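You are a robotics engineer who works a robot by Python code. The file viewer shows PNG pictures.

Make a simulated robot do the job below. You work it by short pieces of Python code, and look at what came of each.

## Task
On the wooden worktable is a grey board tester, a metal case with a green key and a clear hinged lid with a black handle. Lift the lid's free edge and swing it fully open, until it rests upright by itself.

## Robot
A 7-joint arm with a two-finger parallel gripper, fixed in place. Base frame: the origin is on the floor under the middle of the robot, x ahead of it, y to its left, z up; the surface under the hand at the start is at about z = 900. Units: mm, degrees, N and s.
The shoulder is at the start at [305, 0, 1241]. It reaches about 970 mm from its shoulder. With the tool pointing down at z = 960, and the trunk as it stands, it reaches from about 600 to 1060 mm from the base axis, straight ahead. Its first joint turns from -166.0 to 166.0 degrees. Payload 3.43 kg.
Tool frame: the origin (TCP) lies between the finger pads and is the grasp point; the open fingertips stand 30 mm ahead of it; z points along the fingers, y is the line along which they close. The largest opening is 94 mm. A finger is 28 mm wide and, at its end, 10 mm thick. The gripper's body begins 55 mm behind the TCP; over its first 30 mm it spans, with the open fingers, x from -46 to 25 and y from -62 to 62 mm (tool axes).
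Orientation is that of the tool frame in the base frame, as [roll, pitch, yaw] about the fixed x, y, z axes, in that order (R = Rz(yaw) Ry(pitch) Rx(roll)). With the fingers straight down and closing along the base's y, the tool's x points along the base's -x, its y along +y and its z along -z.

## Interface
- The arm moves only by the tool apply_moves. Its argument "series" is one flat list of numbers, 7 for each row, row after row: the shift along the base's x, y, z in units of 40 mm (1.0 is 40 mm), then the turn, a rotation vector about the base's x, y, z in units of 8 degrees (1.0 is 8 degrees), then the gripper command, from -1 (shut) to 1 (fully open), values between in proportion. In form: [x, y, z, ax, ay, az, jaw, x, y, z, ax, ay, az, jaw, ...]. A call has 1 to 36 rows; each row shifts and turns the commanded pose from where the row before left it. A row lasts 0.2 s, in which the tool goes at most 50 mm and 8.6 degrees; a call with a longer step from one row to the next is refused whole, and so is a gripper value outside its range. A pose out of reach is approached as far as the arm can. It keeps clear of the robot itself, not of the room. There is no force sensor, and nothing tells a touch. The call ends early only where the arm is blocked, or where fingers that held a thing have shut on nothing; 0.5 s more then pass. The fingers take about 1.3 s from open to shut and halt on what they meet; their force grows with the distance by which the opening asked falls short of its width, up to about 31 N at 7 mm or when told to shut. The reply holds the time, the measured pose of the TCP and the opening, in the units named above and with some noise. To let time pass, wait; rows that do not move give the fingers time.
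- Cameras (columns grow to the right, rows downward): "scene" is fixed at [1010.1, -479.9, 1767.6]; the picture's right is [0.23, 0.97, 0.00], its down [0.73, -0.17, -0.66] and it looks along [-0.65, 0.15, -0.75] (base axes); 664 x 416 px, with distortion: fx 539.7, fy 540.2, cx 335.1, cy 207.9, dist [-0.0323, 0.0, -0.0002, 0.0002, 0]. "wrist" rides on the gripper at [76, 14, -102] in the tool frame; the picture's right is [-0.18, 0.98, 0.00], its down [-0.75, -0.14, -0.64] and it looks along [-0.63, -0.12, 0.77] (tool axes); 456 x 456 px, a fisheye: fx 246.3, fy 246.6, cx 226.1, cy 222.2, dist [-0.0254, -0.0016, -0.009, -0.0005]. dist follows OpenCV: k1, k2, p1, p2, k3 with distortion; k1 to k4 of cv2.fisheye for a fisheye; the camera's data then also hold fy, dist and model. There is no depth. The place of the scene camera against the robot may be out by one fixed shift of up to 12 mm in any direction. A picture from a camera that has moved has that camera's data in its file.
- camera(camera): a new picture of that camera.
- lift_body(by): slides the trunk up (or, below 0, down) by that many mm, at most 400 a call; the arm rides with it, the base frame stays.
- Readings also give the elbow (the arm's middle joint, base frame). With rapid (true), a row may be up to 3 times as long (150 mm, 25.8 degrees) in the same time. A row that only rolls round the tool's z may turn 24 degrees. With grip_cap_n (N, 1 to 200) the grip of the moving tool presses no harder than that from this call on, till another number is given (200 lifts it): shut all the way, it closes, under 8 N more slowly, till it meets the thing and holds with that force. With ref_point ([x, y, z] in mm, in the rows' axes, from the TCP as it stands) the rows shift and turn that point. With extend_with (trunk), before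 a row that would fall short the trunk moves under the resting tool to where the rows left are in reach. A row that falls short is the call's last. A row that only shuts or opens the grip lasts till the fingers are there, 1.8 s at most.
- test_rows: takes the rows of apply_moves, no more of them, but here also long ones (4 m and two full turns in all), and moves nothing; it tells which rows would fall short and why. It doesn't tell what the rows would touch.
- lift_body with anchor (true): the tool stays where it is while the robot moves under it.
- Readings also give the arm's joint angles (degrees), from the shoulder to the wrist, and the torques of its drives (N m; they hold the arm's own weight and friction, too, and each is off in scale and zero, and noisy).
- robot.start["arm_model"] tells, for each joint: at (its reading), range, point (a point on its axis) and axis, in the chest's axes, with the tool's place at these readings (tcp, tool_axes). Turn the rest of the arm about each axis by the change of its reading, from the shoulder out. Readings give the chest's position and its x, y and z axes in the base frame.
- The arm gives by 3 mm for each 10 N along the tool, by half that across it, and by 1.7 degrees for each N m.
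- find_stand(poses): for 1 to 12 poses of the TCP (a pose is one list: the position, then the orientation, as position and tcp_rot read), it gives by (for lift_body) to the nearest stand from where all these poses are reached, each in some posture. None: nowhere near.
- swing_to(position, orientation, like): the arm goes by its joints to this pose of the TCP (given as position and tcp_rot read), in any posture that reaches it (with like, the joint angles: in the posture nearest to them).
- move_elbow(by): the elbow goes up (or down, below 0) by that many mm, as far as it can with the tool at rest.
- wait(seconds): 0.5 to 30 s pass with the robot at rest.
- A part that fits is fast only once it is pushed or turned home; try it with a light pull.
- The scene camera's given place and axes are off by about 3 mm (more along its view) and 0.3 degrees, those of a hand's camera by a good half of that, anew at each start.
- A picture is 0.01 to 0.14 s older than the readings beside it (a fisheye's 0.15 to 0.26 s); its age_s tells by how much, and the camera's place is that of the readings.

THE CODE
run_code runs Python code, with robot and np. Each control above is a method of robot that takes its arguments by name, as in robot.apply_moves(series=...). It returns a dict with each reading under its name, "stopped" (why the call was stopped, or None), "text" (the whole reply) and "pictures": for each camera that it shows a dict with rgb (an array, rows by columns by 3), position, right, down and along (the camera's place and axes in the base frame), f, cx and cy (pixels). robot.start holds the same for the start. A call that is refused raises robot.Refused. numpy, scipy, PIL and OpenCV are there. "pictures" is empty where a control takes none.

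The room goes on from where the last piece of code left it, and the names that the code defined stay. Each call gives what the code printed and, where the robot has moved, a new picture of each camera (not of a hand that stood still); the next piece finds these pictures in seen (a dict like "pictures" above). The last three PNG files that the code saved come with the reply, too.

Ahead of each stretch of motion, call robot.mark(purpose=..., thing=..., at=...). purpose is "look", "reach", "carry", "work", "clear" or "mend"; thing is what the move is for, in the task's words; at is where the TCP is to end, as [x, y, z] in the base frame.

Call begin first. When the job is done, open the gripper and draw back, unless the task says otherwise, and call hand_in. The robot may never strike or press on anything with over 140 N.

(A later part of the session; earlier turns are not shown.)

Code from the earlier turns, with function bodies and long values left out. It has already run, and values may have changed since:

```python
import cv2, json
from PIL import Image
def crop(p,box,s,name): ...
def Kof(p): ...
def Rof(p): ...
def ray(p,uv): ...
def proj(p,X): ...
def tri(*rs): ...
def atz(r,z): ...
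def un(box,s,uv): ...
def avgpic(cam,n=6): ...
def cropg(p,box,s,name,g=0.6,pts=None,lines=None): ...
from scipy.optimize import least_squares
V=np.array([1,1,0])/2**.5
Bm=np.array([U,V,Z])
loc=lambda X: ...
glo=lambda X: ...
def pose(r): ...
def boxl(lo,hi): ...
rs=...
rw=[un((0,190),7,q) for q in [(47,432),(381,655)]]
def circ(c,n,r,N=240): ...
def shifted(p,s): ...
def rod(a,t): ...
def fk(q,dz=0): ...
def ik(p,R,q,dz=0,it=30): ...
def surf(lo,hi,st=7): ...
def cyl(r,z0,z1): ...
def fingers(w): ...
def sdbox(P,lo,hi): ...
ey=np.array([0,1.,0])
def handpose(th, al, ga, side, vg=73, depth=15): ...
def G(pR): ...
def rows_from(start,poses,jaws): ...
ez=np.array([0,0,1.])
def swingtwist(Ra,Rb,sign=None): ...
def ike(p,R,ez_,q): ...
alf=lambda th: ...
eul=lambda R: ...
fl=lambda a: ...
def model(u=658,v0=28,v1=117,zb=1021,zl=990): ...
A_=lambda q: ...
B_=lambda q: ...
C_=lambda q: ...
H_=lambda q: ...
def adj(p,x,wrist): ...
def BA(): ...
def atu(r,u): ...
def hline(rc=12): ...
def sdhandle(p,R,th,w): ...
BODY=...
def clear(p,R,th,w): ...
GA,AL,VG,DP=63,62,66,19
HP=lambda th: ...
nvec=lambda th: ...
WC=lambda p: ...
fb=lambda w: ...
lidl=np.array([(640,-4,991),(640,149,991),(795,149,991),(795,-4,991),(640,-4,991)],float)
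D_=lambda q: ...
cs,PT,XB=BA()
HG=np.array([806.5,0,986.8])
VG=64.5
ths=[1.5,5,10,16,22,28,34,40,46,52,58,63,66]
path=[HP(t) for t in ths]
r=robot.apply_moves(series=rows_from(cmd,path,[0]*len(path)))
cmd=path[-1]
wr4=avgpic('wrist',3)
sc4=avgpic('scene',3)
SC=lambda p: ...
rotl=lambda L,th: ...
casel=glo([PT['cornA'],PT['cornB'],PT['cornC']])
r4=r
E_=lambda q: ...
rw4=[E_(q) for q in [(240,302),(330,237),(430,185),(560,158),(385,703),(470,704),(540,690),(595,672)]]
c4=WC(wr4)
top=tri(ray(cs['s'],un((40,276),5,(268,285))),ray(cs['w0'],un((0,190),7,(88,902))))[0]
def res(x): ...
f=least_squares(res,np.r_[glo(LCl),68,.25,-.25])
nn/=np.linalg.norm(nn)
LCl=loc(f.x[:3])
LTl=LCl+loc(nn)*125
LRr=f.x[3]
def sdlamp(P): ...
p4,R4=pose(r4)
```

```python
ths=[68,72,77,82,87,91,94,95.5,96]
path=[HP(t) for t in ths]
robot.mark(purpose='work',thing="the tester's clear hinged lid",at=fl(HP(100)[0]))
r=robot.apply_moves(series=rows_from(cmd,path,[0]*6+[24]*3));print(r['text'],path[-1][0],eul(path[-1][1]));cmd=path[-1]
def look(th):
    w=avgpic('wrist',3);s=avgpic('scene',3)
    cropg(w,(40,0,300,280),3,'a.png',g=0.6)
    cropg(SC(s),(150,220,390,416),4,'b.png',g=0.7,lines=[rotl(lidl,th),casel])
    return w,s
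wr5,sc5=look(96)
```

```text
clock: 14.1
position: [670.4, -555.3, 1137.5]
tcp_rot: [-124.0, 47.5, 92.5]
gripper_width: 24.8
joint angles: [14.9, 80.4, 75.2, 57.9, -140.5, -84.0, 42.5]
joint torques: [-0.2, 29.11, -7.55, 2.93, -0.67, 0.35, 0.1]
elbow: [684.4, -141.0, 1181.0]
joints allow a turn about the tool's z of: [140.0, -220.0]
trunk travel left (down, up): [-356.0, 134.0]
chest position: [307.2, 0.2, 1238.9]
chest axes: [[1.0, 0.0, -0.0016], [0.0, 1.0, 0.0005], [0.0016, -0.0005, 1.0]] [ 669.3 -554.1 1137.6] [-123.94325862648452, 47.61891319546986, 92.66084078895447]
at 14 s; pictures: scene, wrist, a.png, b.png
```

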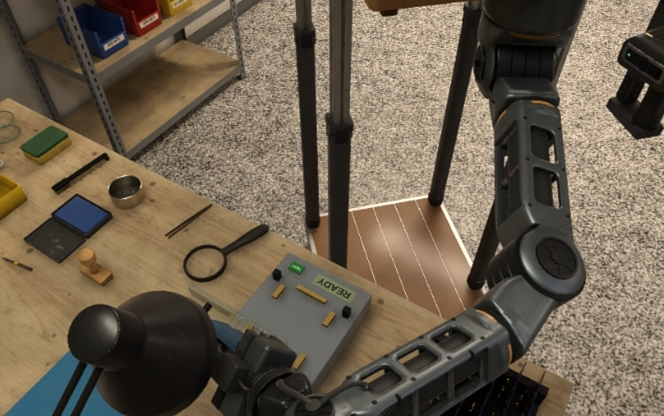

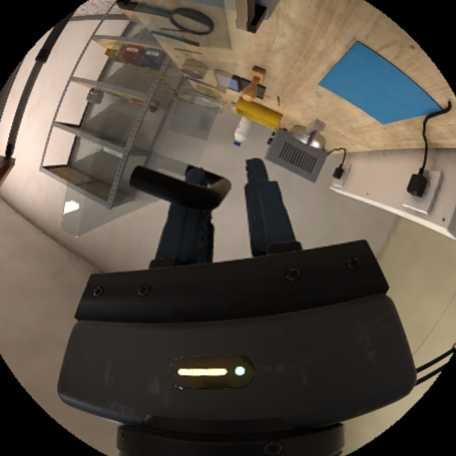

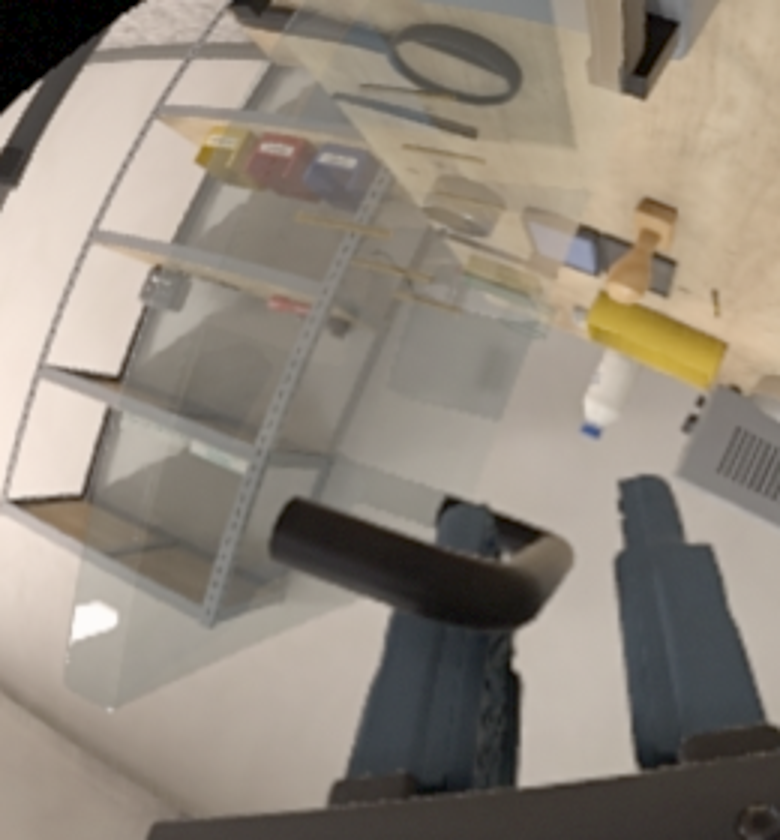

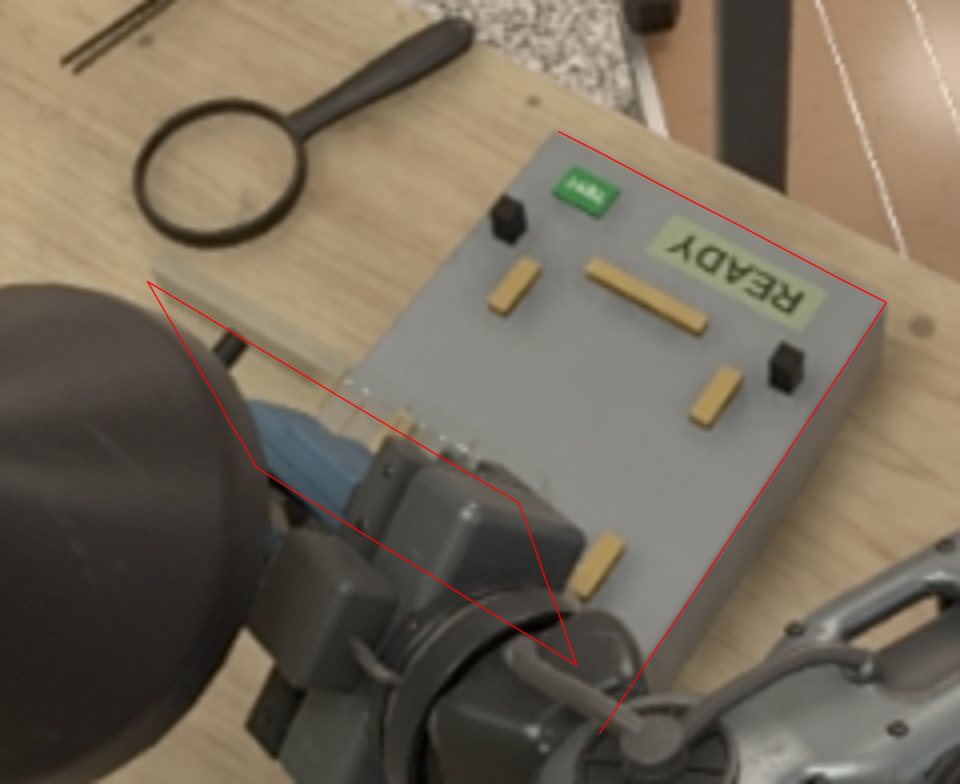

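```python
r5=r
path=[HP(t) for t in (97,98,98.7)]
robot.mark(purpose='work',thing="the tester's clear hinged lid",at=fl(path[-1][0]))
r=robot.apply_moves(series=rows_from(cmd,path,[24]*3),grip_cap_n=4);print(r['text'],path[-1][0],eul(path[-1][1]));cmd=path[-1]
wr6,sc6=look(96)
def ab(a,b,box,s,name):
    ims=[np.array(Image.fromarray((255*(p['rgb']/255.)**.7).astype(np.uint8)).crop(box).resize(((box[2]-box[0])*s,(box[3]-box[1])*s),Image.BICUBIC)).astype(float) for p in (a,b)]
    Image.fromarray(np.clip(128+3*(ims[1]*ims[0].mean()/ims[1].mean()-ims[0]),0,255).astype(np.uint8)).save(name)
ab(sc5,sc6,(150,220,390,416),4,'c.png')
```

```text
clock: 15.0
position: [673.5, -560.0, 1135.3]
tcp_rot: [-121.2, 45.7, 94.4]
gripper_width: 24.8
joint angles: [16.8, 80.4, 75.0, 53.9, -141.4, -86.3, 41.9]
joint torques: [-0.45, 29.9, -7.3, 2.3, -0.98, 0.16, 0.05]
elbow: [676.9, -154.4, 1182.0]
joints allow a turn about the tool's z of: [140.0, -220.0]
trunk travel left (down, up): [-356.0, 134.0]
chest position: [307.2, 0.1, 1239.0]
chest axes: [[1.0, 0.0, -0.0016], [0.0, 1.0, 0.0006], [0.0016, -0.0006, 1.0]] [ 674.2 -559.1 1134.7] [-121.34454850431786, 45.59301110774387, 94.54963144832152]
at 15 s; pictures: scene, wrist, a.png, b.png, c.png
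```

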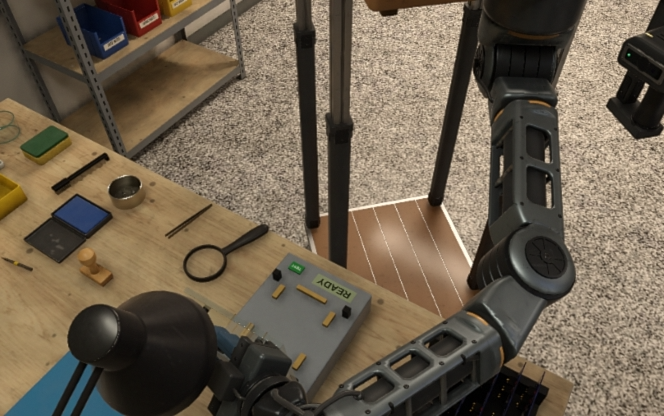

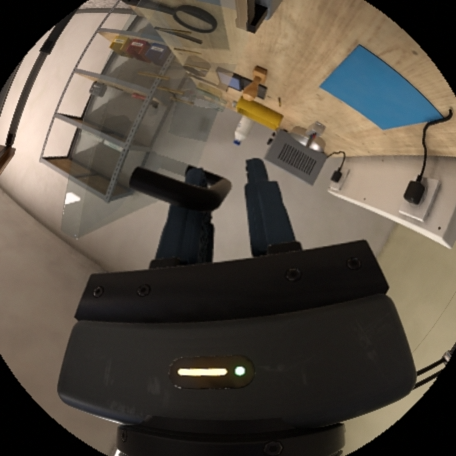

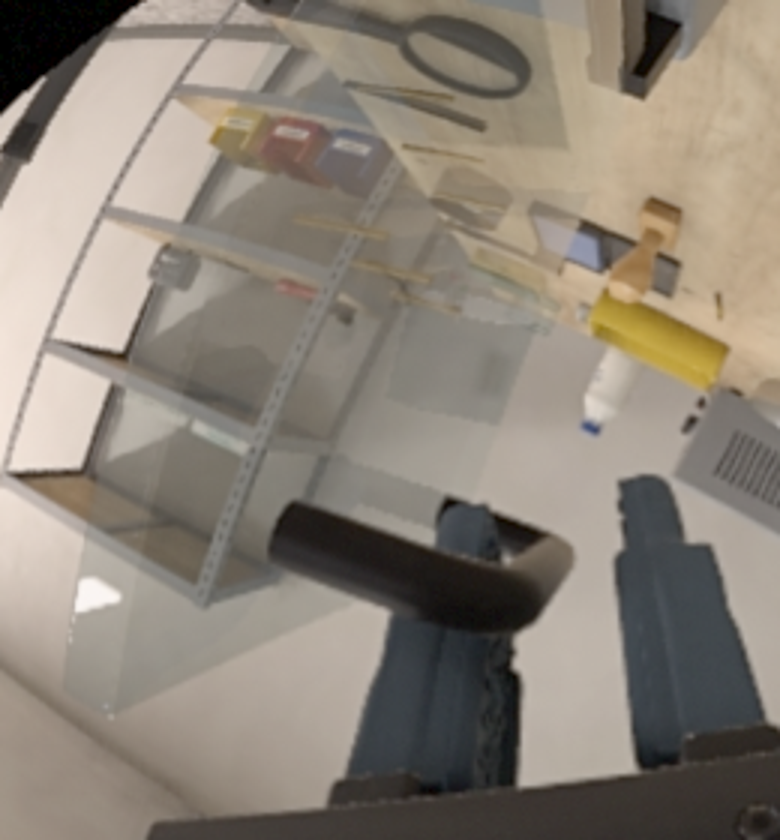

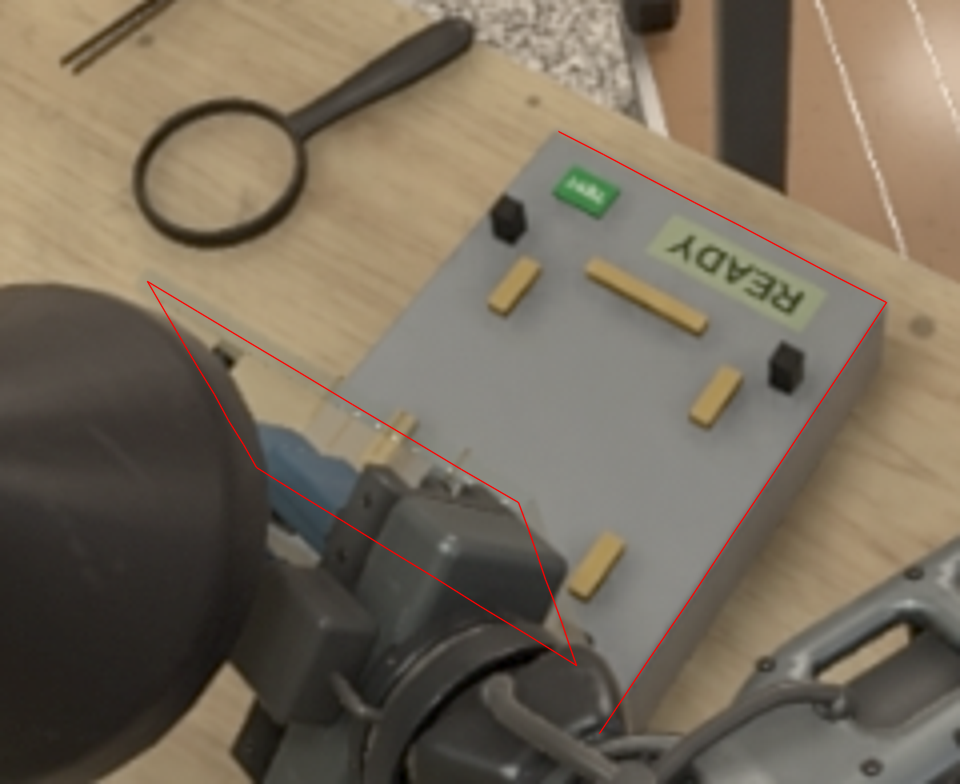

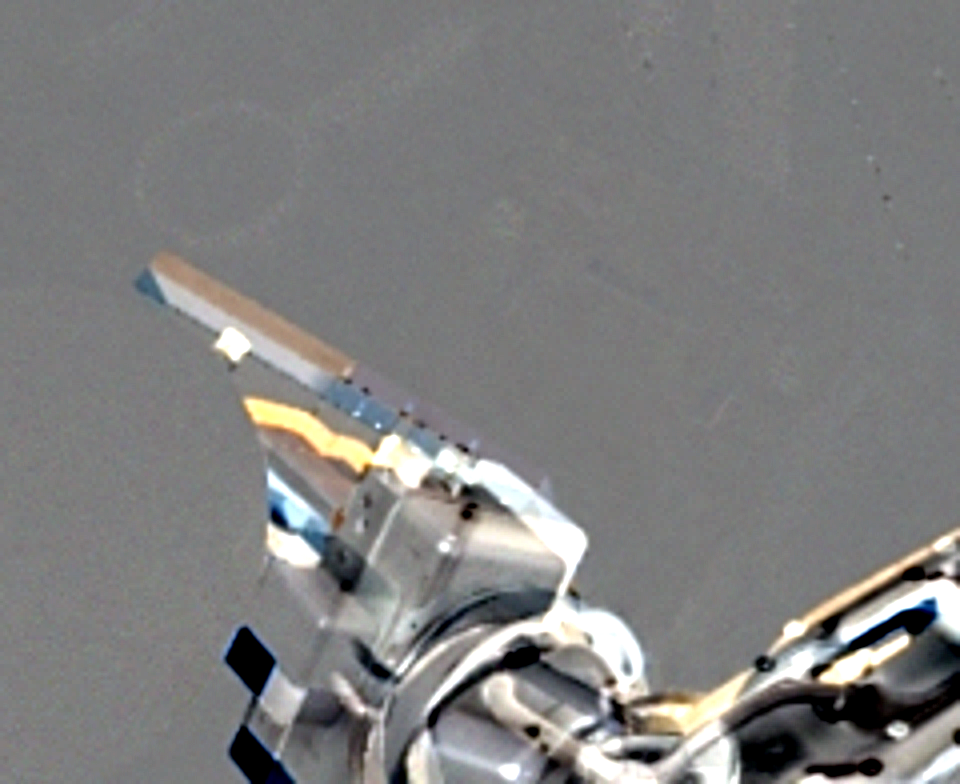

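```python
r6=r
path=[HP(t) for t in (100,101.6,102.6)]
robot.mark(purpose='work',thing="the tester's clear hinged lid",at=fl(path[-1][0]))
r=robot.apply_moves(series=rows_from(cmd,path,[24]*3));print(r['text'],path[-1][0],eul(path[-1][1]));cmd=path[-1]
wr7,sc7=look(100)
ab(sc6,sc7,(150,220,390,416),4,'c.png')
```

```text
clock: 16.7
position: [680.7, -566.9, 1129.6]
tcp_rot: [-118.2, 42.8, 96.7]
gripper_width: 24.3
joint angles: [20.3, 79.3, 71.1, 47.3, -138.9, -90.9, 40.2]
joint torques: [0.7, 31.68, -7.68, 3.35, -1.23, -0.06, 0.12]
elbow: [669.4, -172.1, 1176.7]
joints allow a turn about the tool's z of: [140.0, -220.0]
trunk travel left (down, up): [-356.0, 134.0]
chest position: [307.3, 0.0, 1239.4]
chest axes: [[1.0, 0.0, -0.0017], [0.0, 1.0, 0.0006], [0.0017, -0.0006, 1.0]] [ 681.2 -566.1 1129.9] [-117.90926519778456, 42.57196300432815, 96.94073503878072]
at 17 s; pictures: scene, wrist, a.png, b.png, c.png
```

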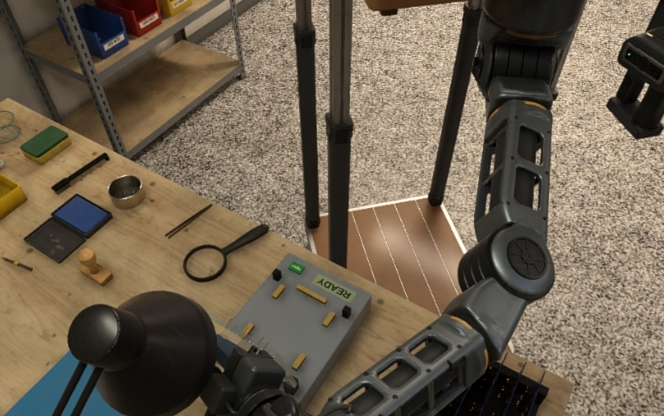

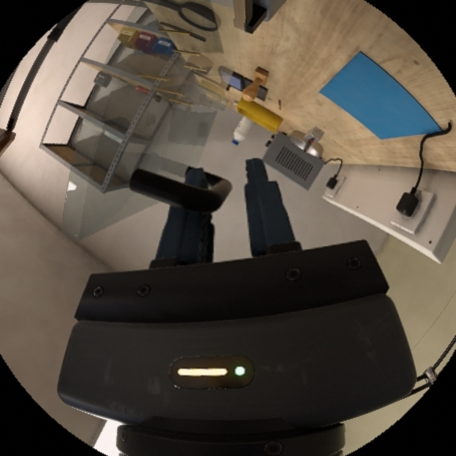

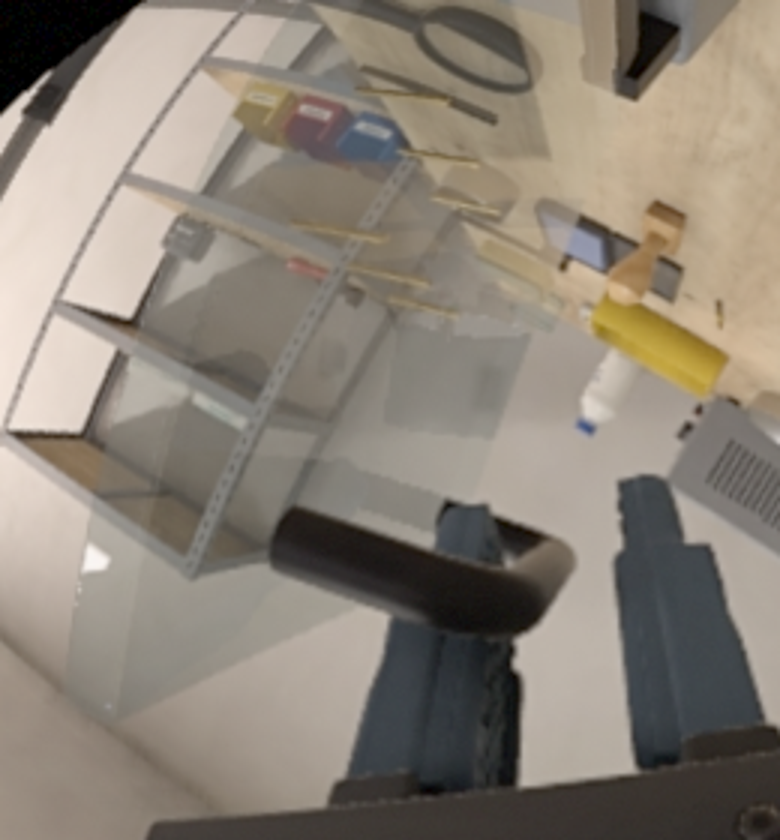

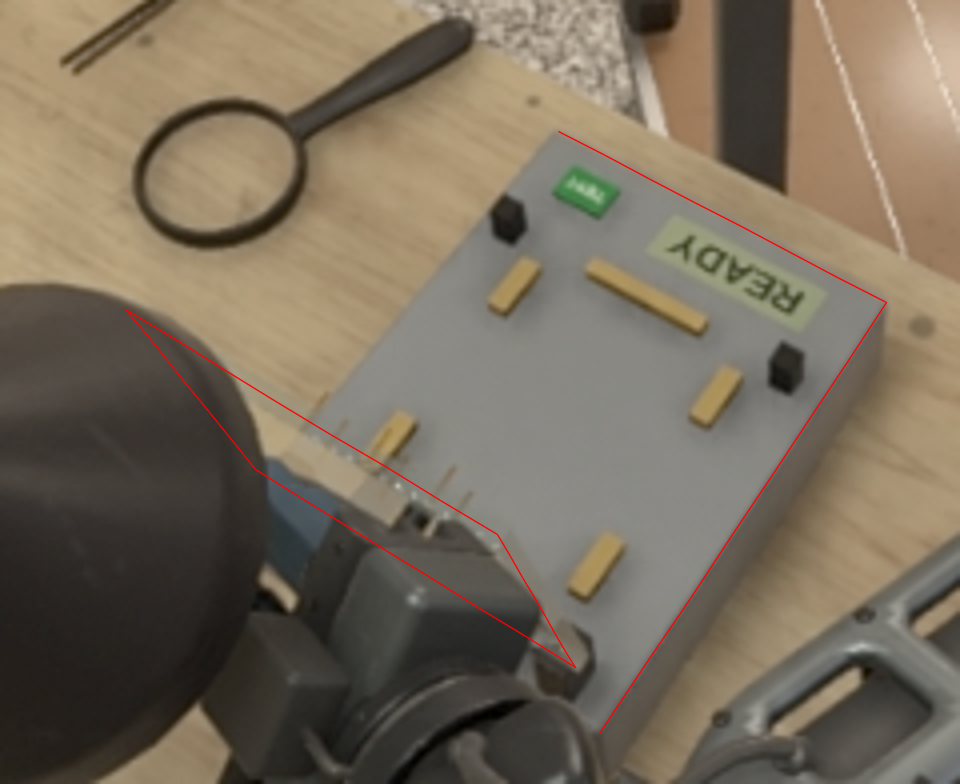

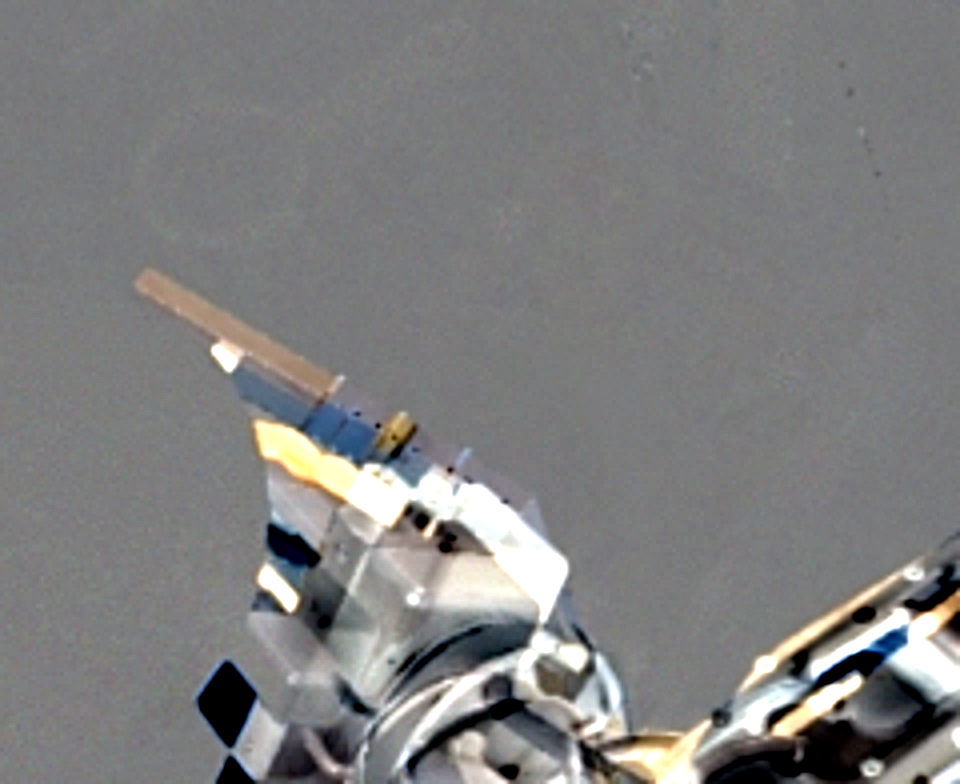

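```python
r7=r
HP2=lambda th:G(handpose(th,AL+0.6*max(0,th-102.6),GA,-1,VG,DP))
path=[HP2(t) for t in (104,105.7,106.8)]
robot.mark(purpose='work',thing="the tester's clear hinged lid",at=fl(path[-1][0]))
r=robot.apply_moves(series=rows_from(cmd,path,[24]*3));print(r['text'],path[-1][0],eul(path[-1][1]));cmd=path[-1]
wr8,sc8=look(105)
ab(sc7,sc8,(150,220,390,416),4,'c.png')
```

```text
clock: 17.7
position: [688.2, -572.7, 1124.5]
tcp_rot: [-116.5, 41.4, 97.8]
gripper_width: 24.3
joint angles: [23.4, 79.8, 70.8, 40.4, -139.3, -94.0, 41.4]
joint torques: [0.05, 31.72, -6.17, 3.7, -1.1, 0.26, 0.05]
elbow: [654.1, -191.8, 1184.1]
joints allow a turn about the tool's z of: [130.0, -220.0]
trunk travel left (down, up): [-356.0, 134.0]
chest position: [307.2, 0.1, 1239.4]
chest axes: [[1.0, 0.0001, -0.0016], [-0.0001, 1.0, 0.0006], [0.0016, -0.0006, 1.0]] [ 688.3 -573.1 1124.2] [-116.53199572975915, 41.240824978745714, 97.86072142364301]
at 18 s; pictures: scene, wrist, a.png, b.png, c.png
```

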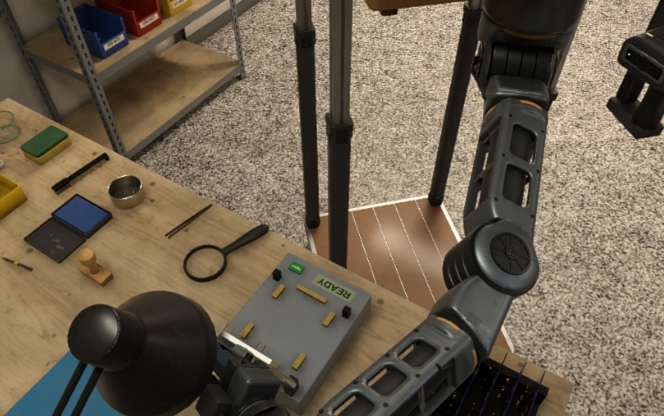

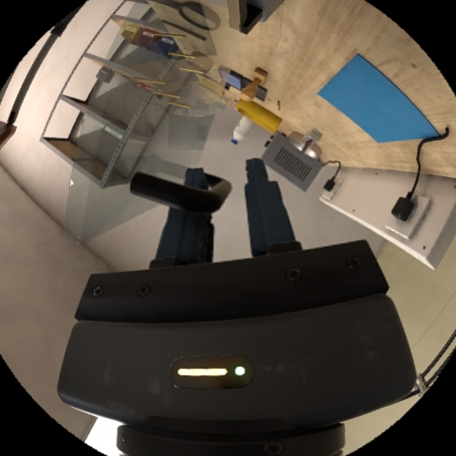

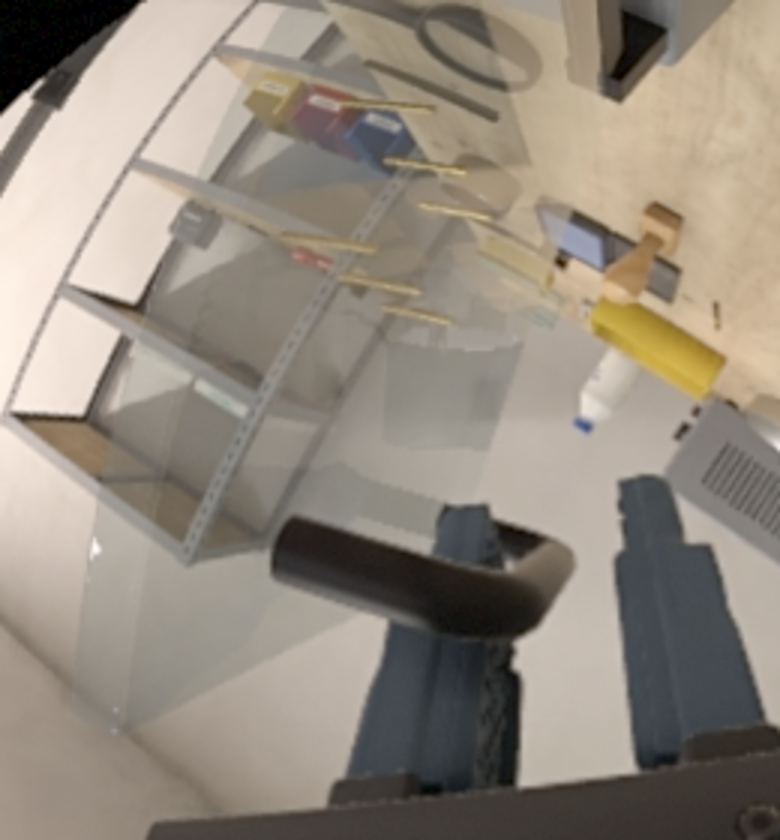

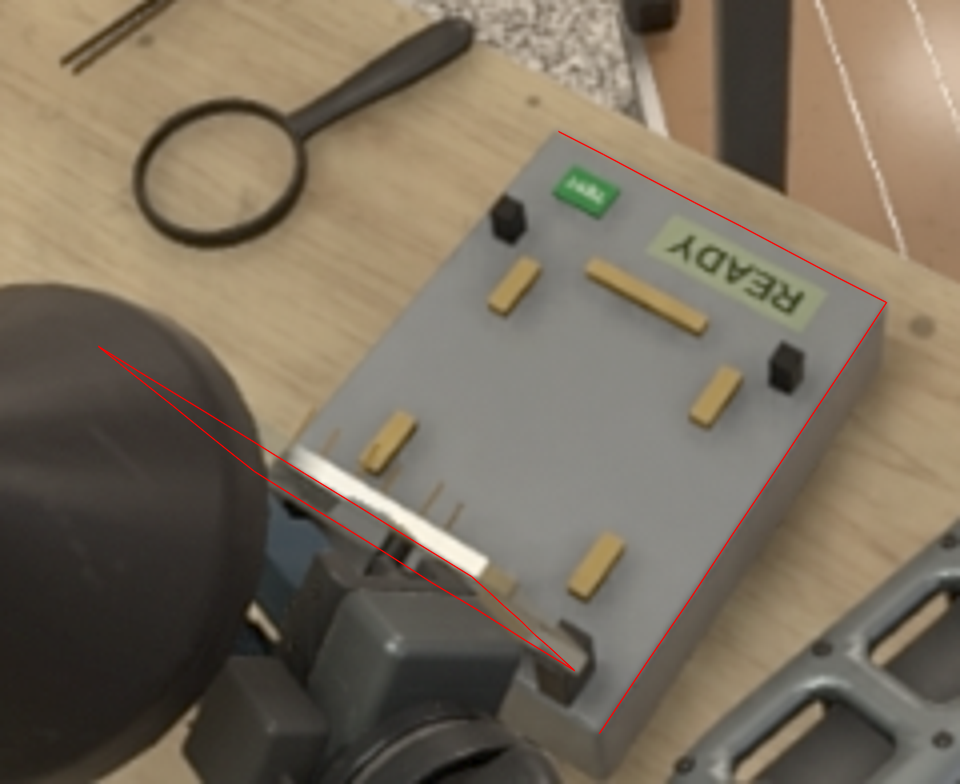

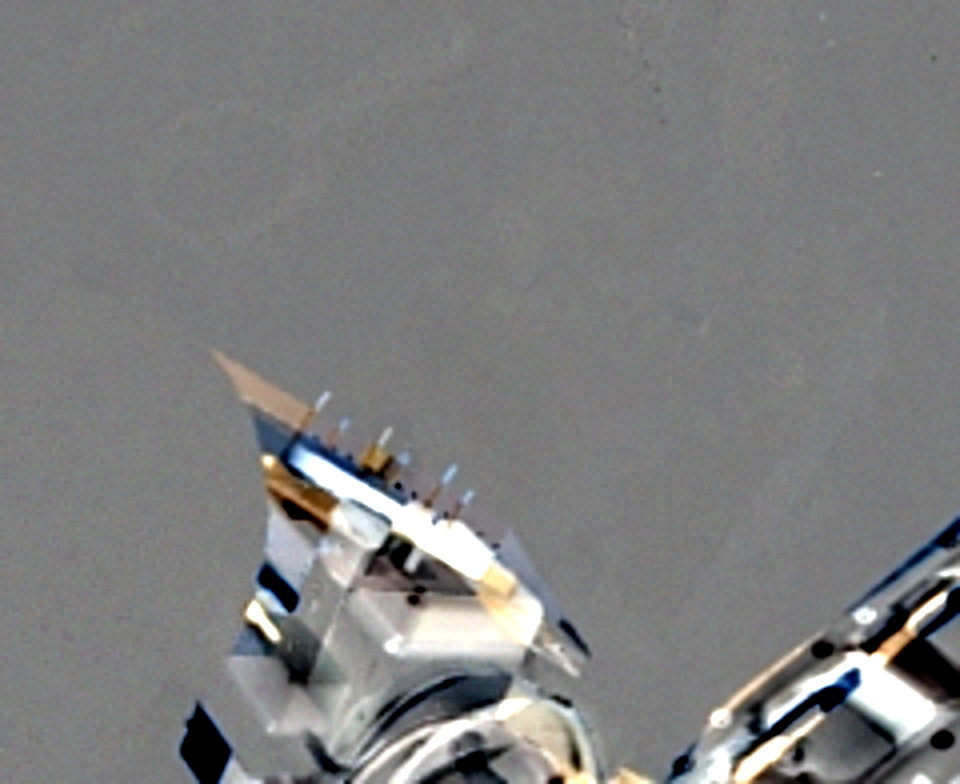

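```python
r8=r
al3=lambda th:64.52+(th-106.8)
def HP3(th): return G(handpose(th,al3(th),GA,-1,VG,DP+min(1.5,0.3*(th-106.8))))
path=[HP3(t) for t in (108.2,110,111)]
t=robot.test_rows(series=rows_from(cmd,path+[HP3(114),HP3(117)],[24]*5))['text'];print(t)
for th in (111,114,117): p,R=HP3(th);print(clear(loc(p),Bm@R,th-1,24))
robot.mark(purpose='work',thing="the tester's clear hinged lid",at=fl(path[-1][0]))
r=robot.apply_moves(series=rows_from(cmd,path,[24]*3));print(r['text'],path[-1][0],eul(path[-1][1]));cmd=path[-1]
wr9,sc9=look(110)
ab(sc8,sc9,(150,220,390,416),4,'c.png')
```

```text
every row is in reach
[ 24.2   8.5  11.3 132.3 114. ]
[ 26.9   8.5   9.4 133.  110.7]
[ 30.3   8.5   7.3 133.3 107.5]
clock: 18.7
position: [694.5, -580.3, 1120.6]
tcp_rot: [-116.4, 41.3, 97.9]
gripper_width: 25.8
joint angles: [26.4, 80.6, 70.4, 33.7, -139.2, -96.6, 44.0]
joint torques: [-1.0, 28.44, -3.21, 0.76, 0.51, 0.39, 0.17]
elbow: [644.6, -210.1, 1188.3]
joints allow a turn about the tool's z of: [130.0, -220.0]
trunk travel left (down, up): [-356.0, 134.0]
chest position: [307.1, -0.1, 1239.5]
chest axes: [[1.0, 0.0001, -0.0013], [-0.0001, 1.0, 0.0004], [0.0013, -0.0004, 1.0]] [ 696.  -579.3 1118.5] [-116.53199572975915, 41.240824978745714, 97.86072142364301]
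at 19 s; pictures: scene, wrist, a.png, b.png, c.png
```

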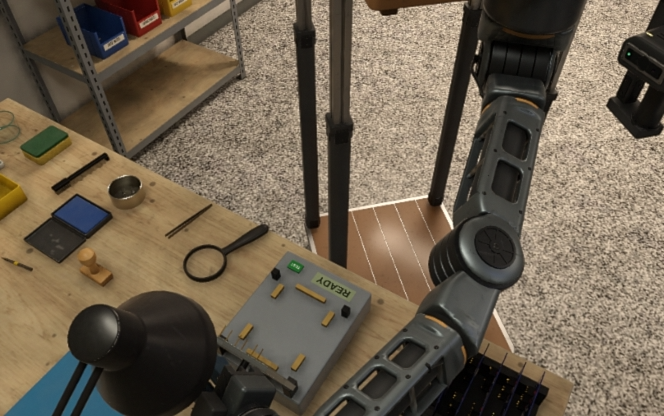

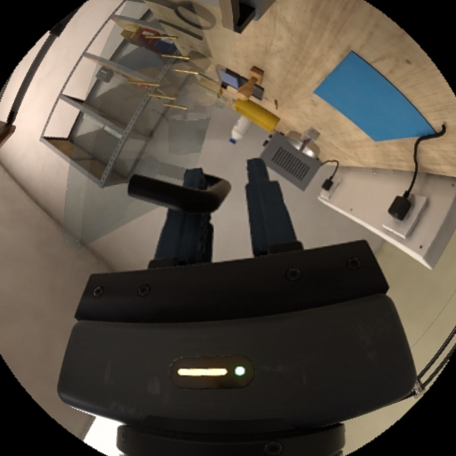

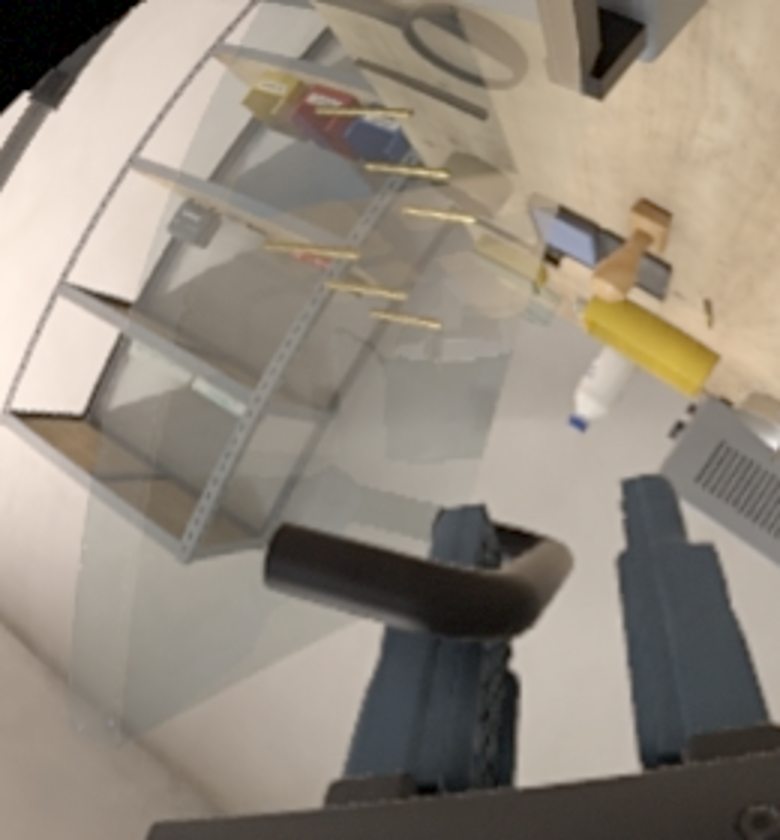

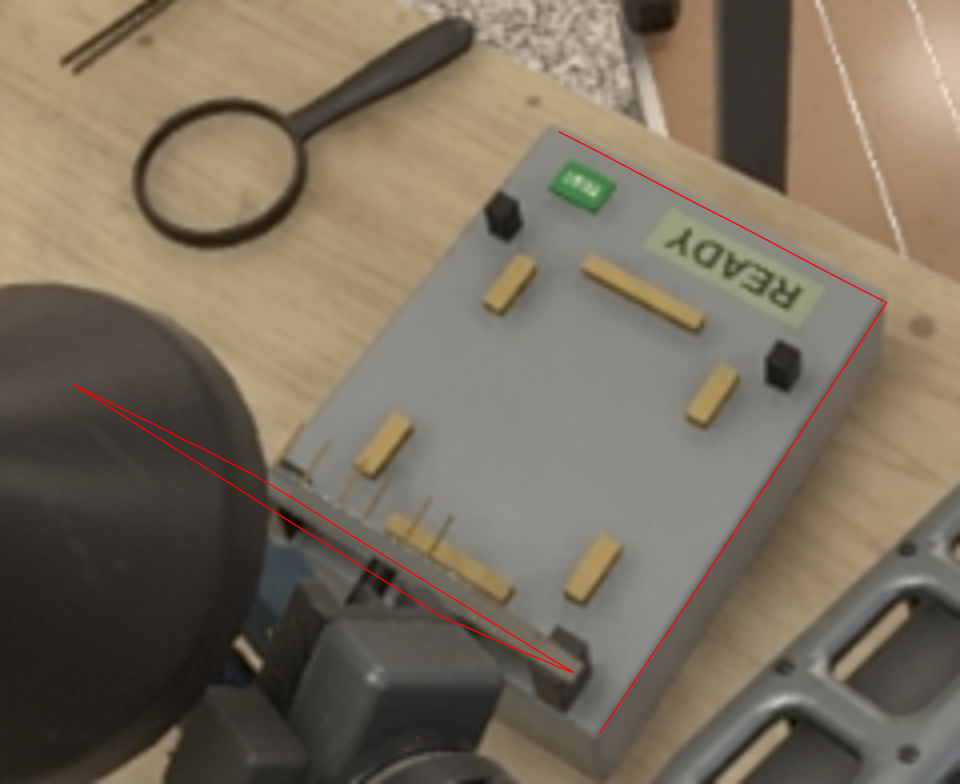

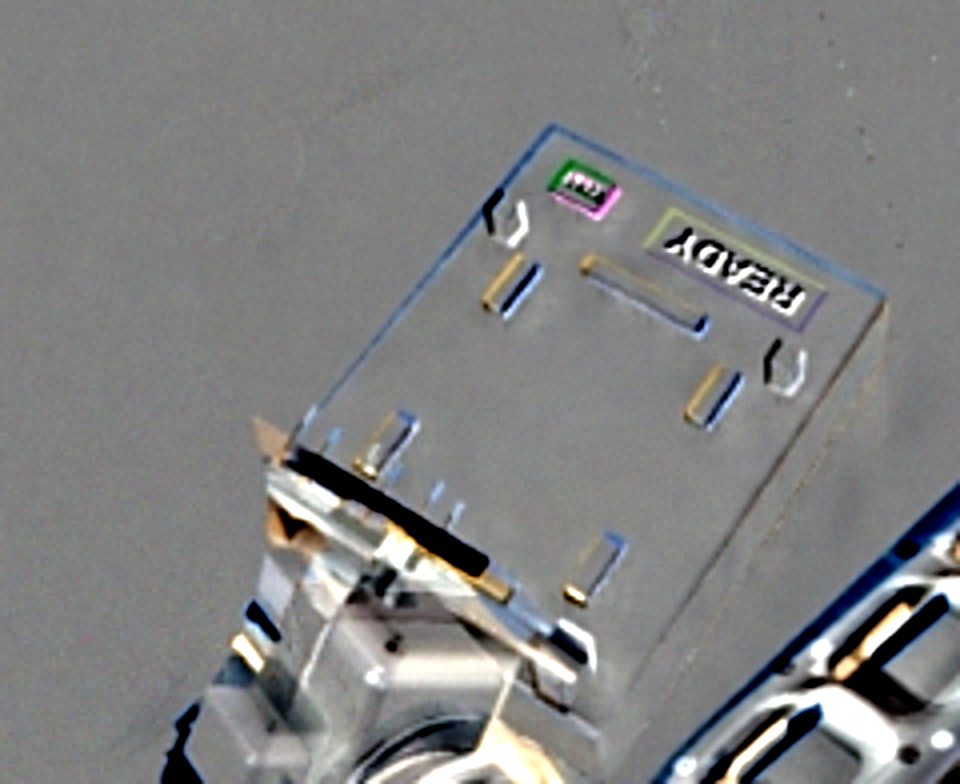

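```python
r9=r
def shiftof(a,b,X,h=9):
    q=proj(SC(a),X)[0];x,y=int(round(q[0])),int(round(q[1]))
    A,B=[cv2.cvtColor(p['rgb'],cv2.COLOR_RGB2GRAY).astype(np.float32)[y-h:y+h+1,x-h:x+h+1] for p in (a,b)]
    return cv2.findTransformECC(A,B,np.eye(2,3,dtype=np.float32),cv2.MOTION_TRANSLATION,(3,100,1e-5),None,3)[1][:,2]
Xs=np.array([PT['key'],(615,96,961),PT['pad3'],PT['pad4'],PT['pad2']])
d=np.array([shiftof(sc8,sc9,glo(X)) for X in Xs]);print(np.round(d,2).tolist())
pv=np.array([817,0,900.])
f=least_squares(lambda x:(proj(SC(sc8),glo((Xs-pv)@rod(ey,x[0]).T+pv+[x[1],x[2],0]))-proj(SC(sc8),glo(Xs))-d).ravel(),[0,0,0]);print('tilt,du,dv',np.round(f.x,2).tolist(),f.fun)
thc=107.3
pc,Rc=G(handpose(thc,al3(thc),GA,-1,VG,DP+1));nE=glo(rod(ey,thc-al3(thc))@ez)
for a,b in [(0,0),(5,6),(10,13),(16,23),(22,36),(27,50),(32,70),(36,95)]:
    p=pc+a*nE+b*V;print(a,b,loc(p),clear(loc(p),Bm@Rc,thc,25),sdhandle(loc(p),Bm@Rc,thc,25),round(np.linalg.norm(p-205*Rc[:,2]-[305,0,1241])))
print('now',round(np.linalg.norm(cmd[0]-205*cmd[1][:,2]-[305,0,1241])))
```

```text
[[-0.9599999785423279, -1.3899999856948853], [-0.7099999785423279, -1.2699999809265137], [-0.9100000262260437, -0.2199999988079071], [-1.0700000524520874, -0.4099999964237213], [-1.0099999904632568, 0.800000011920929]]
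tilt,du,dv [2.11, 0.17, 0.12] [-0.1  0.1 -0.   0.   0.1 -0.1 -0.  -0.1  0.   0.1]
0 0 [ 893.4   82.3 1123.9] [ 21.8   5.5  12.6 131.7 117.9] [13.3  7.5  7.3] 744
5 6 [ 896.8   88.3 1127.6] [ 20.1   7.7  17.6 138.6 116.3] [19.3  7.5  8.5] 747
10 13 [ 900.2   95.3 1131.3] [ 19.    9.8  23.2 146.1 114.5] [26.9  7.5  8.9] 751
16 23 [ 904.2  105.3 1135.7] [ 18.2  12.3  32.4 155.9 112.1] [37.9  7.5  9.4] 755
22 36 [ 908.2  118.3 1140.2] [ 22.5  15.8  44.7 167.5 109.4] [51.7  8.5  9.5] 761
27 50 [ 911.6  132.3 1143.9] [ 34.2  18.   57.9 175.  107.4] [66.2 12.8  9.6] 766
32 70 [ 915.   152.3 1147.6] [ 52.2  20.8  76.6 179.9 103.7] [86.  28.9 20.3] 772
36 95 [ 917.7  177.3 1150.5] [ 59.8  24.8  99.9 183.8  97.9] [110.3  52.   42.3] 778
now 752
at 19 s; pictures: none, as the robot has not moved
```

```python
path=[G(handpose(t,al3(t),GA,-1,VG,DP+1.5)) for t in (110.4,109.7,109,108.4,107.7,107.0)]
robot.mark(purpose='clear',thing="the lid's black handle",at=fl(path[-1][0]))
r=robot.apply_moves(series=rows_from(cmd,path,[24]*6));print(r['text'],path[-1][0],eul(path[-1][1]));cmd=path[-1]
wr10,sc10=look(108)
ab(sc8,sc10,(150,220,390,416),4,'c.png')
print(np.round([shiftof(sc8,sc10,glo(X)) for X in Xs],2).tolist())
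```

```text
clock: 20.1
position: [689.9, -573.2, 1125.0]
tcp_rot: [-116.5, 41.4, 97.8]
gripper_width: 24.7
joint angles: [23.6, 79.8, 70.1, 39.9, -138.8, -94.4, 41.4]
joint torques: [-0.44, 31.22, -6.31, 3.2, -0.95, 0.17, 0.04]
elbow: [657.6, -192.7, 1182.5]
joints allow a turn about the tool's z of: [130.0, -220.0]
trunk travel left (down, up): [-356.0, 134.0]
chest position: [307.5, -0.3, 1239.3]
chest axes: [[1.0, 0.0, -0.0016], [0.0, 1.0, 0.0006], [0.0016, -0.0006, 1.0]] [ 689.9 -572.9 1124.5] [-116.53199572975915, 41.240824978745714, 97.86072142364301]
[[-0.09000000357627869, -0.019999999552965164], [-0.03999999910593033, -0.0], [-0.029999999329447746, 0.07000000029802322], [-0.009999999776482582, 0.029999999329447746], [0.029999999329447746, 0.07000000029802322]]
at 20 s; pictures: scene, wrist, a.png, b.png, c.png
```

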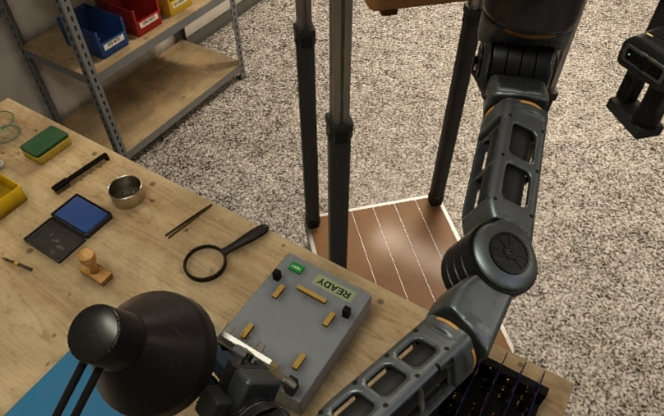

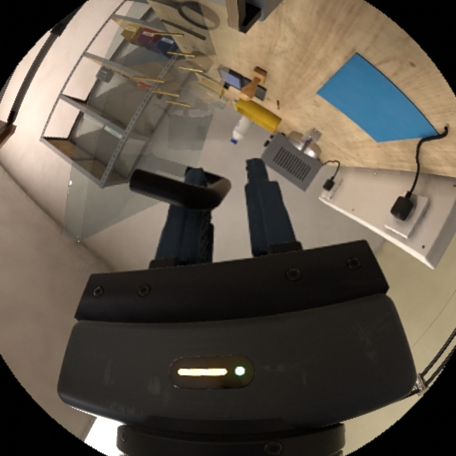

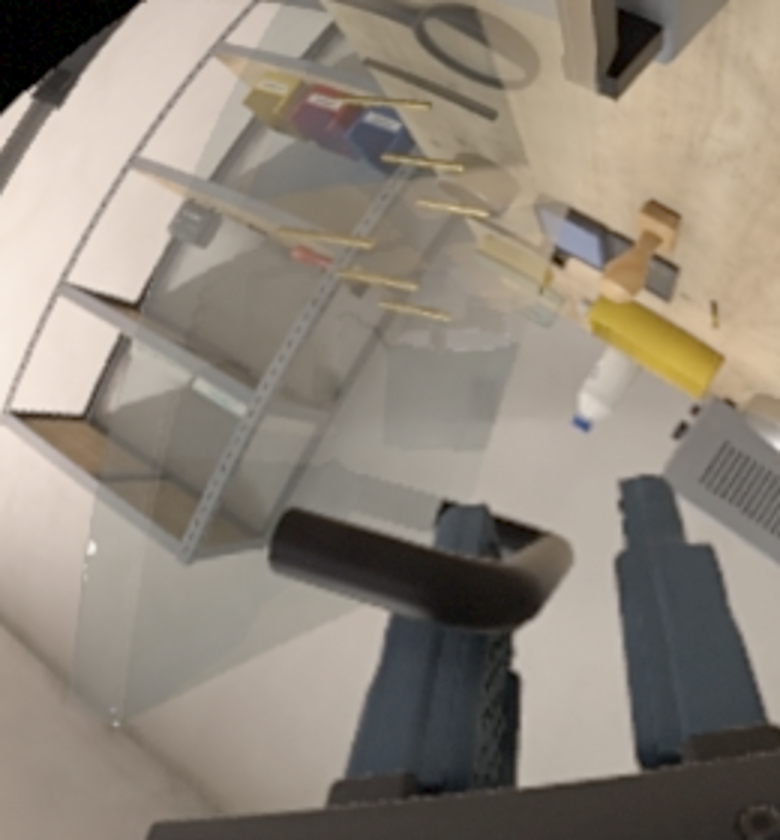

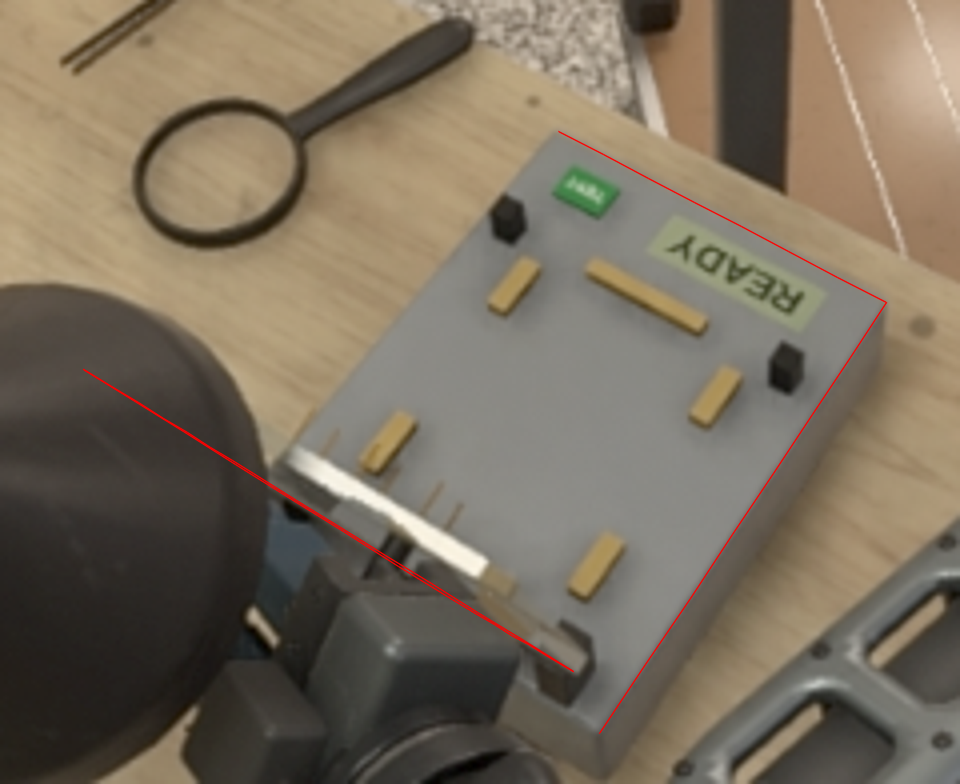

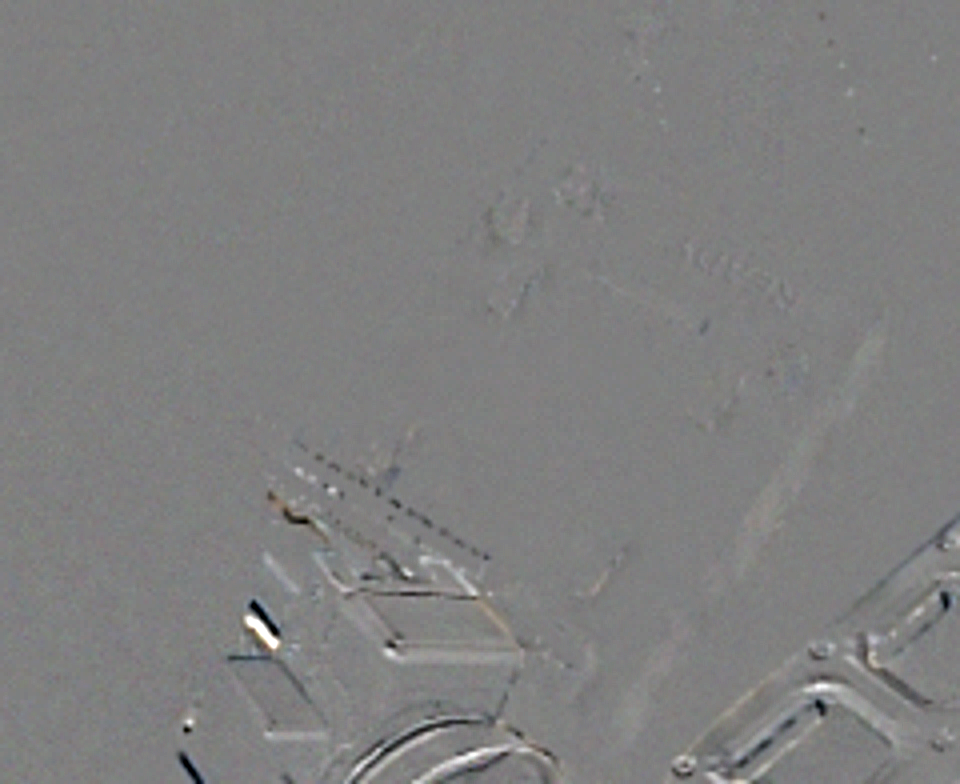

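```python
thc=105.3
pc,Rc=G(handpose(thc,al3(thc),GA,-1,VG,DP+1.5));nE=glo(rod(ey,thc-al3(thc))@ez)
path=[(pc+a*nE+b*V,rod(V,-d)@Rc) for a,b,d in [(1,1,0),(7,9,0),(14,21,2),(21,38,6)]]
base=loc(path[-1][0])
path+=[(glo(base+dl),rod(V,-d)@Rc) for dl,d in [((2,25,7),12),((0,55,15),19),((-8,88,25),26),((-28,118,37),33),((-58,140,50),39),((-92,153,62),43),((-120,159,71),45),((-135,161,75),46)]]
jaws=[24]*7+[40,70,94,94,94]
for (p,R),w in zip(path,jaws): print(loc(p),clear(loc(p),Bm@R,thc,w),sdhandle(loc(p),Bm@R,thc,w),round(np.linalg.norm(p-205*R[:,2]-[305,0,1241])))
ser=rows_from(cmd,path,jaws);print(np.linalg.norm(np.reshape(ser,(-1,7))[:,:3],axis=1)*40)
print(robot.test_rows(series=ser)['text'])
```

```text
[ 889.7   83.8 1127.5] [ 20.5   6.7  15.1 133.2 119.4] [14.3  7.   7.4] 740
[ 893.7   91.8 1132. ] [ 18.9   9.4  21.2 141.9 117.3] [22.7  7.   8.1] 744
[ 898.4  103.8 1137.1] [ 18.   12.7  30.1 154.3 114.3] [35.4  6.2  7.7] 747
[ 903.1  120.8 1142.3] [ 24.   16.4  43.6 170.7 111. ] [52.8  4.7  5.4] 748
[ 905.1  145.8 1149.3] [ 46.5  18.3  65.1 180.5 108.6] [77.7 19.9 11.1] 745
[ 903.1  175.8 1157.3] [ 66.   19.7  92.2 188.2 105.7] [107.4  48.6  38.1] 738
[ 895.1  208.8 1167.3] [ 74.4  39.2 122.6 195.5 113.4] [140.8  81.1  69.8] 727
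[ 875.1  238.8 1179.3] [ 88.8  66.  151.  206.7 128.3] [171.5 111.   98.7] 706
[ 845.1  260.8 1192.3] [104.8  93.1 174.6 222.  144.5] [196.5 136.4 124.4] 676
[ 811.1  273.8 1204.3] [120.  107.5 192.  235.4 158.3] [214.5 155.4 140.2] 644
[ 783.1  279.8 1213.3] [136.1 117.7 202.7 244.3 167.1] [227.8 170.1 150.6] 618
[ 768.1  281.8 1217.3] [145.1 123.6 208.2 247.8 171. ] [234.9 178.  156.1] 604
[ 4.6 10.  13.9 18.4 26.  31.1 35.4 38.  39.4 38.3 30.  15.7]
every row is in reach
at 20 s; pictures: scene, wrist
```

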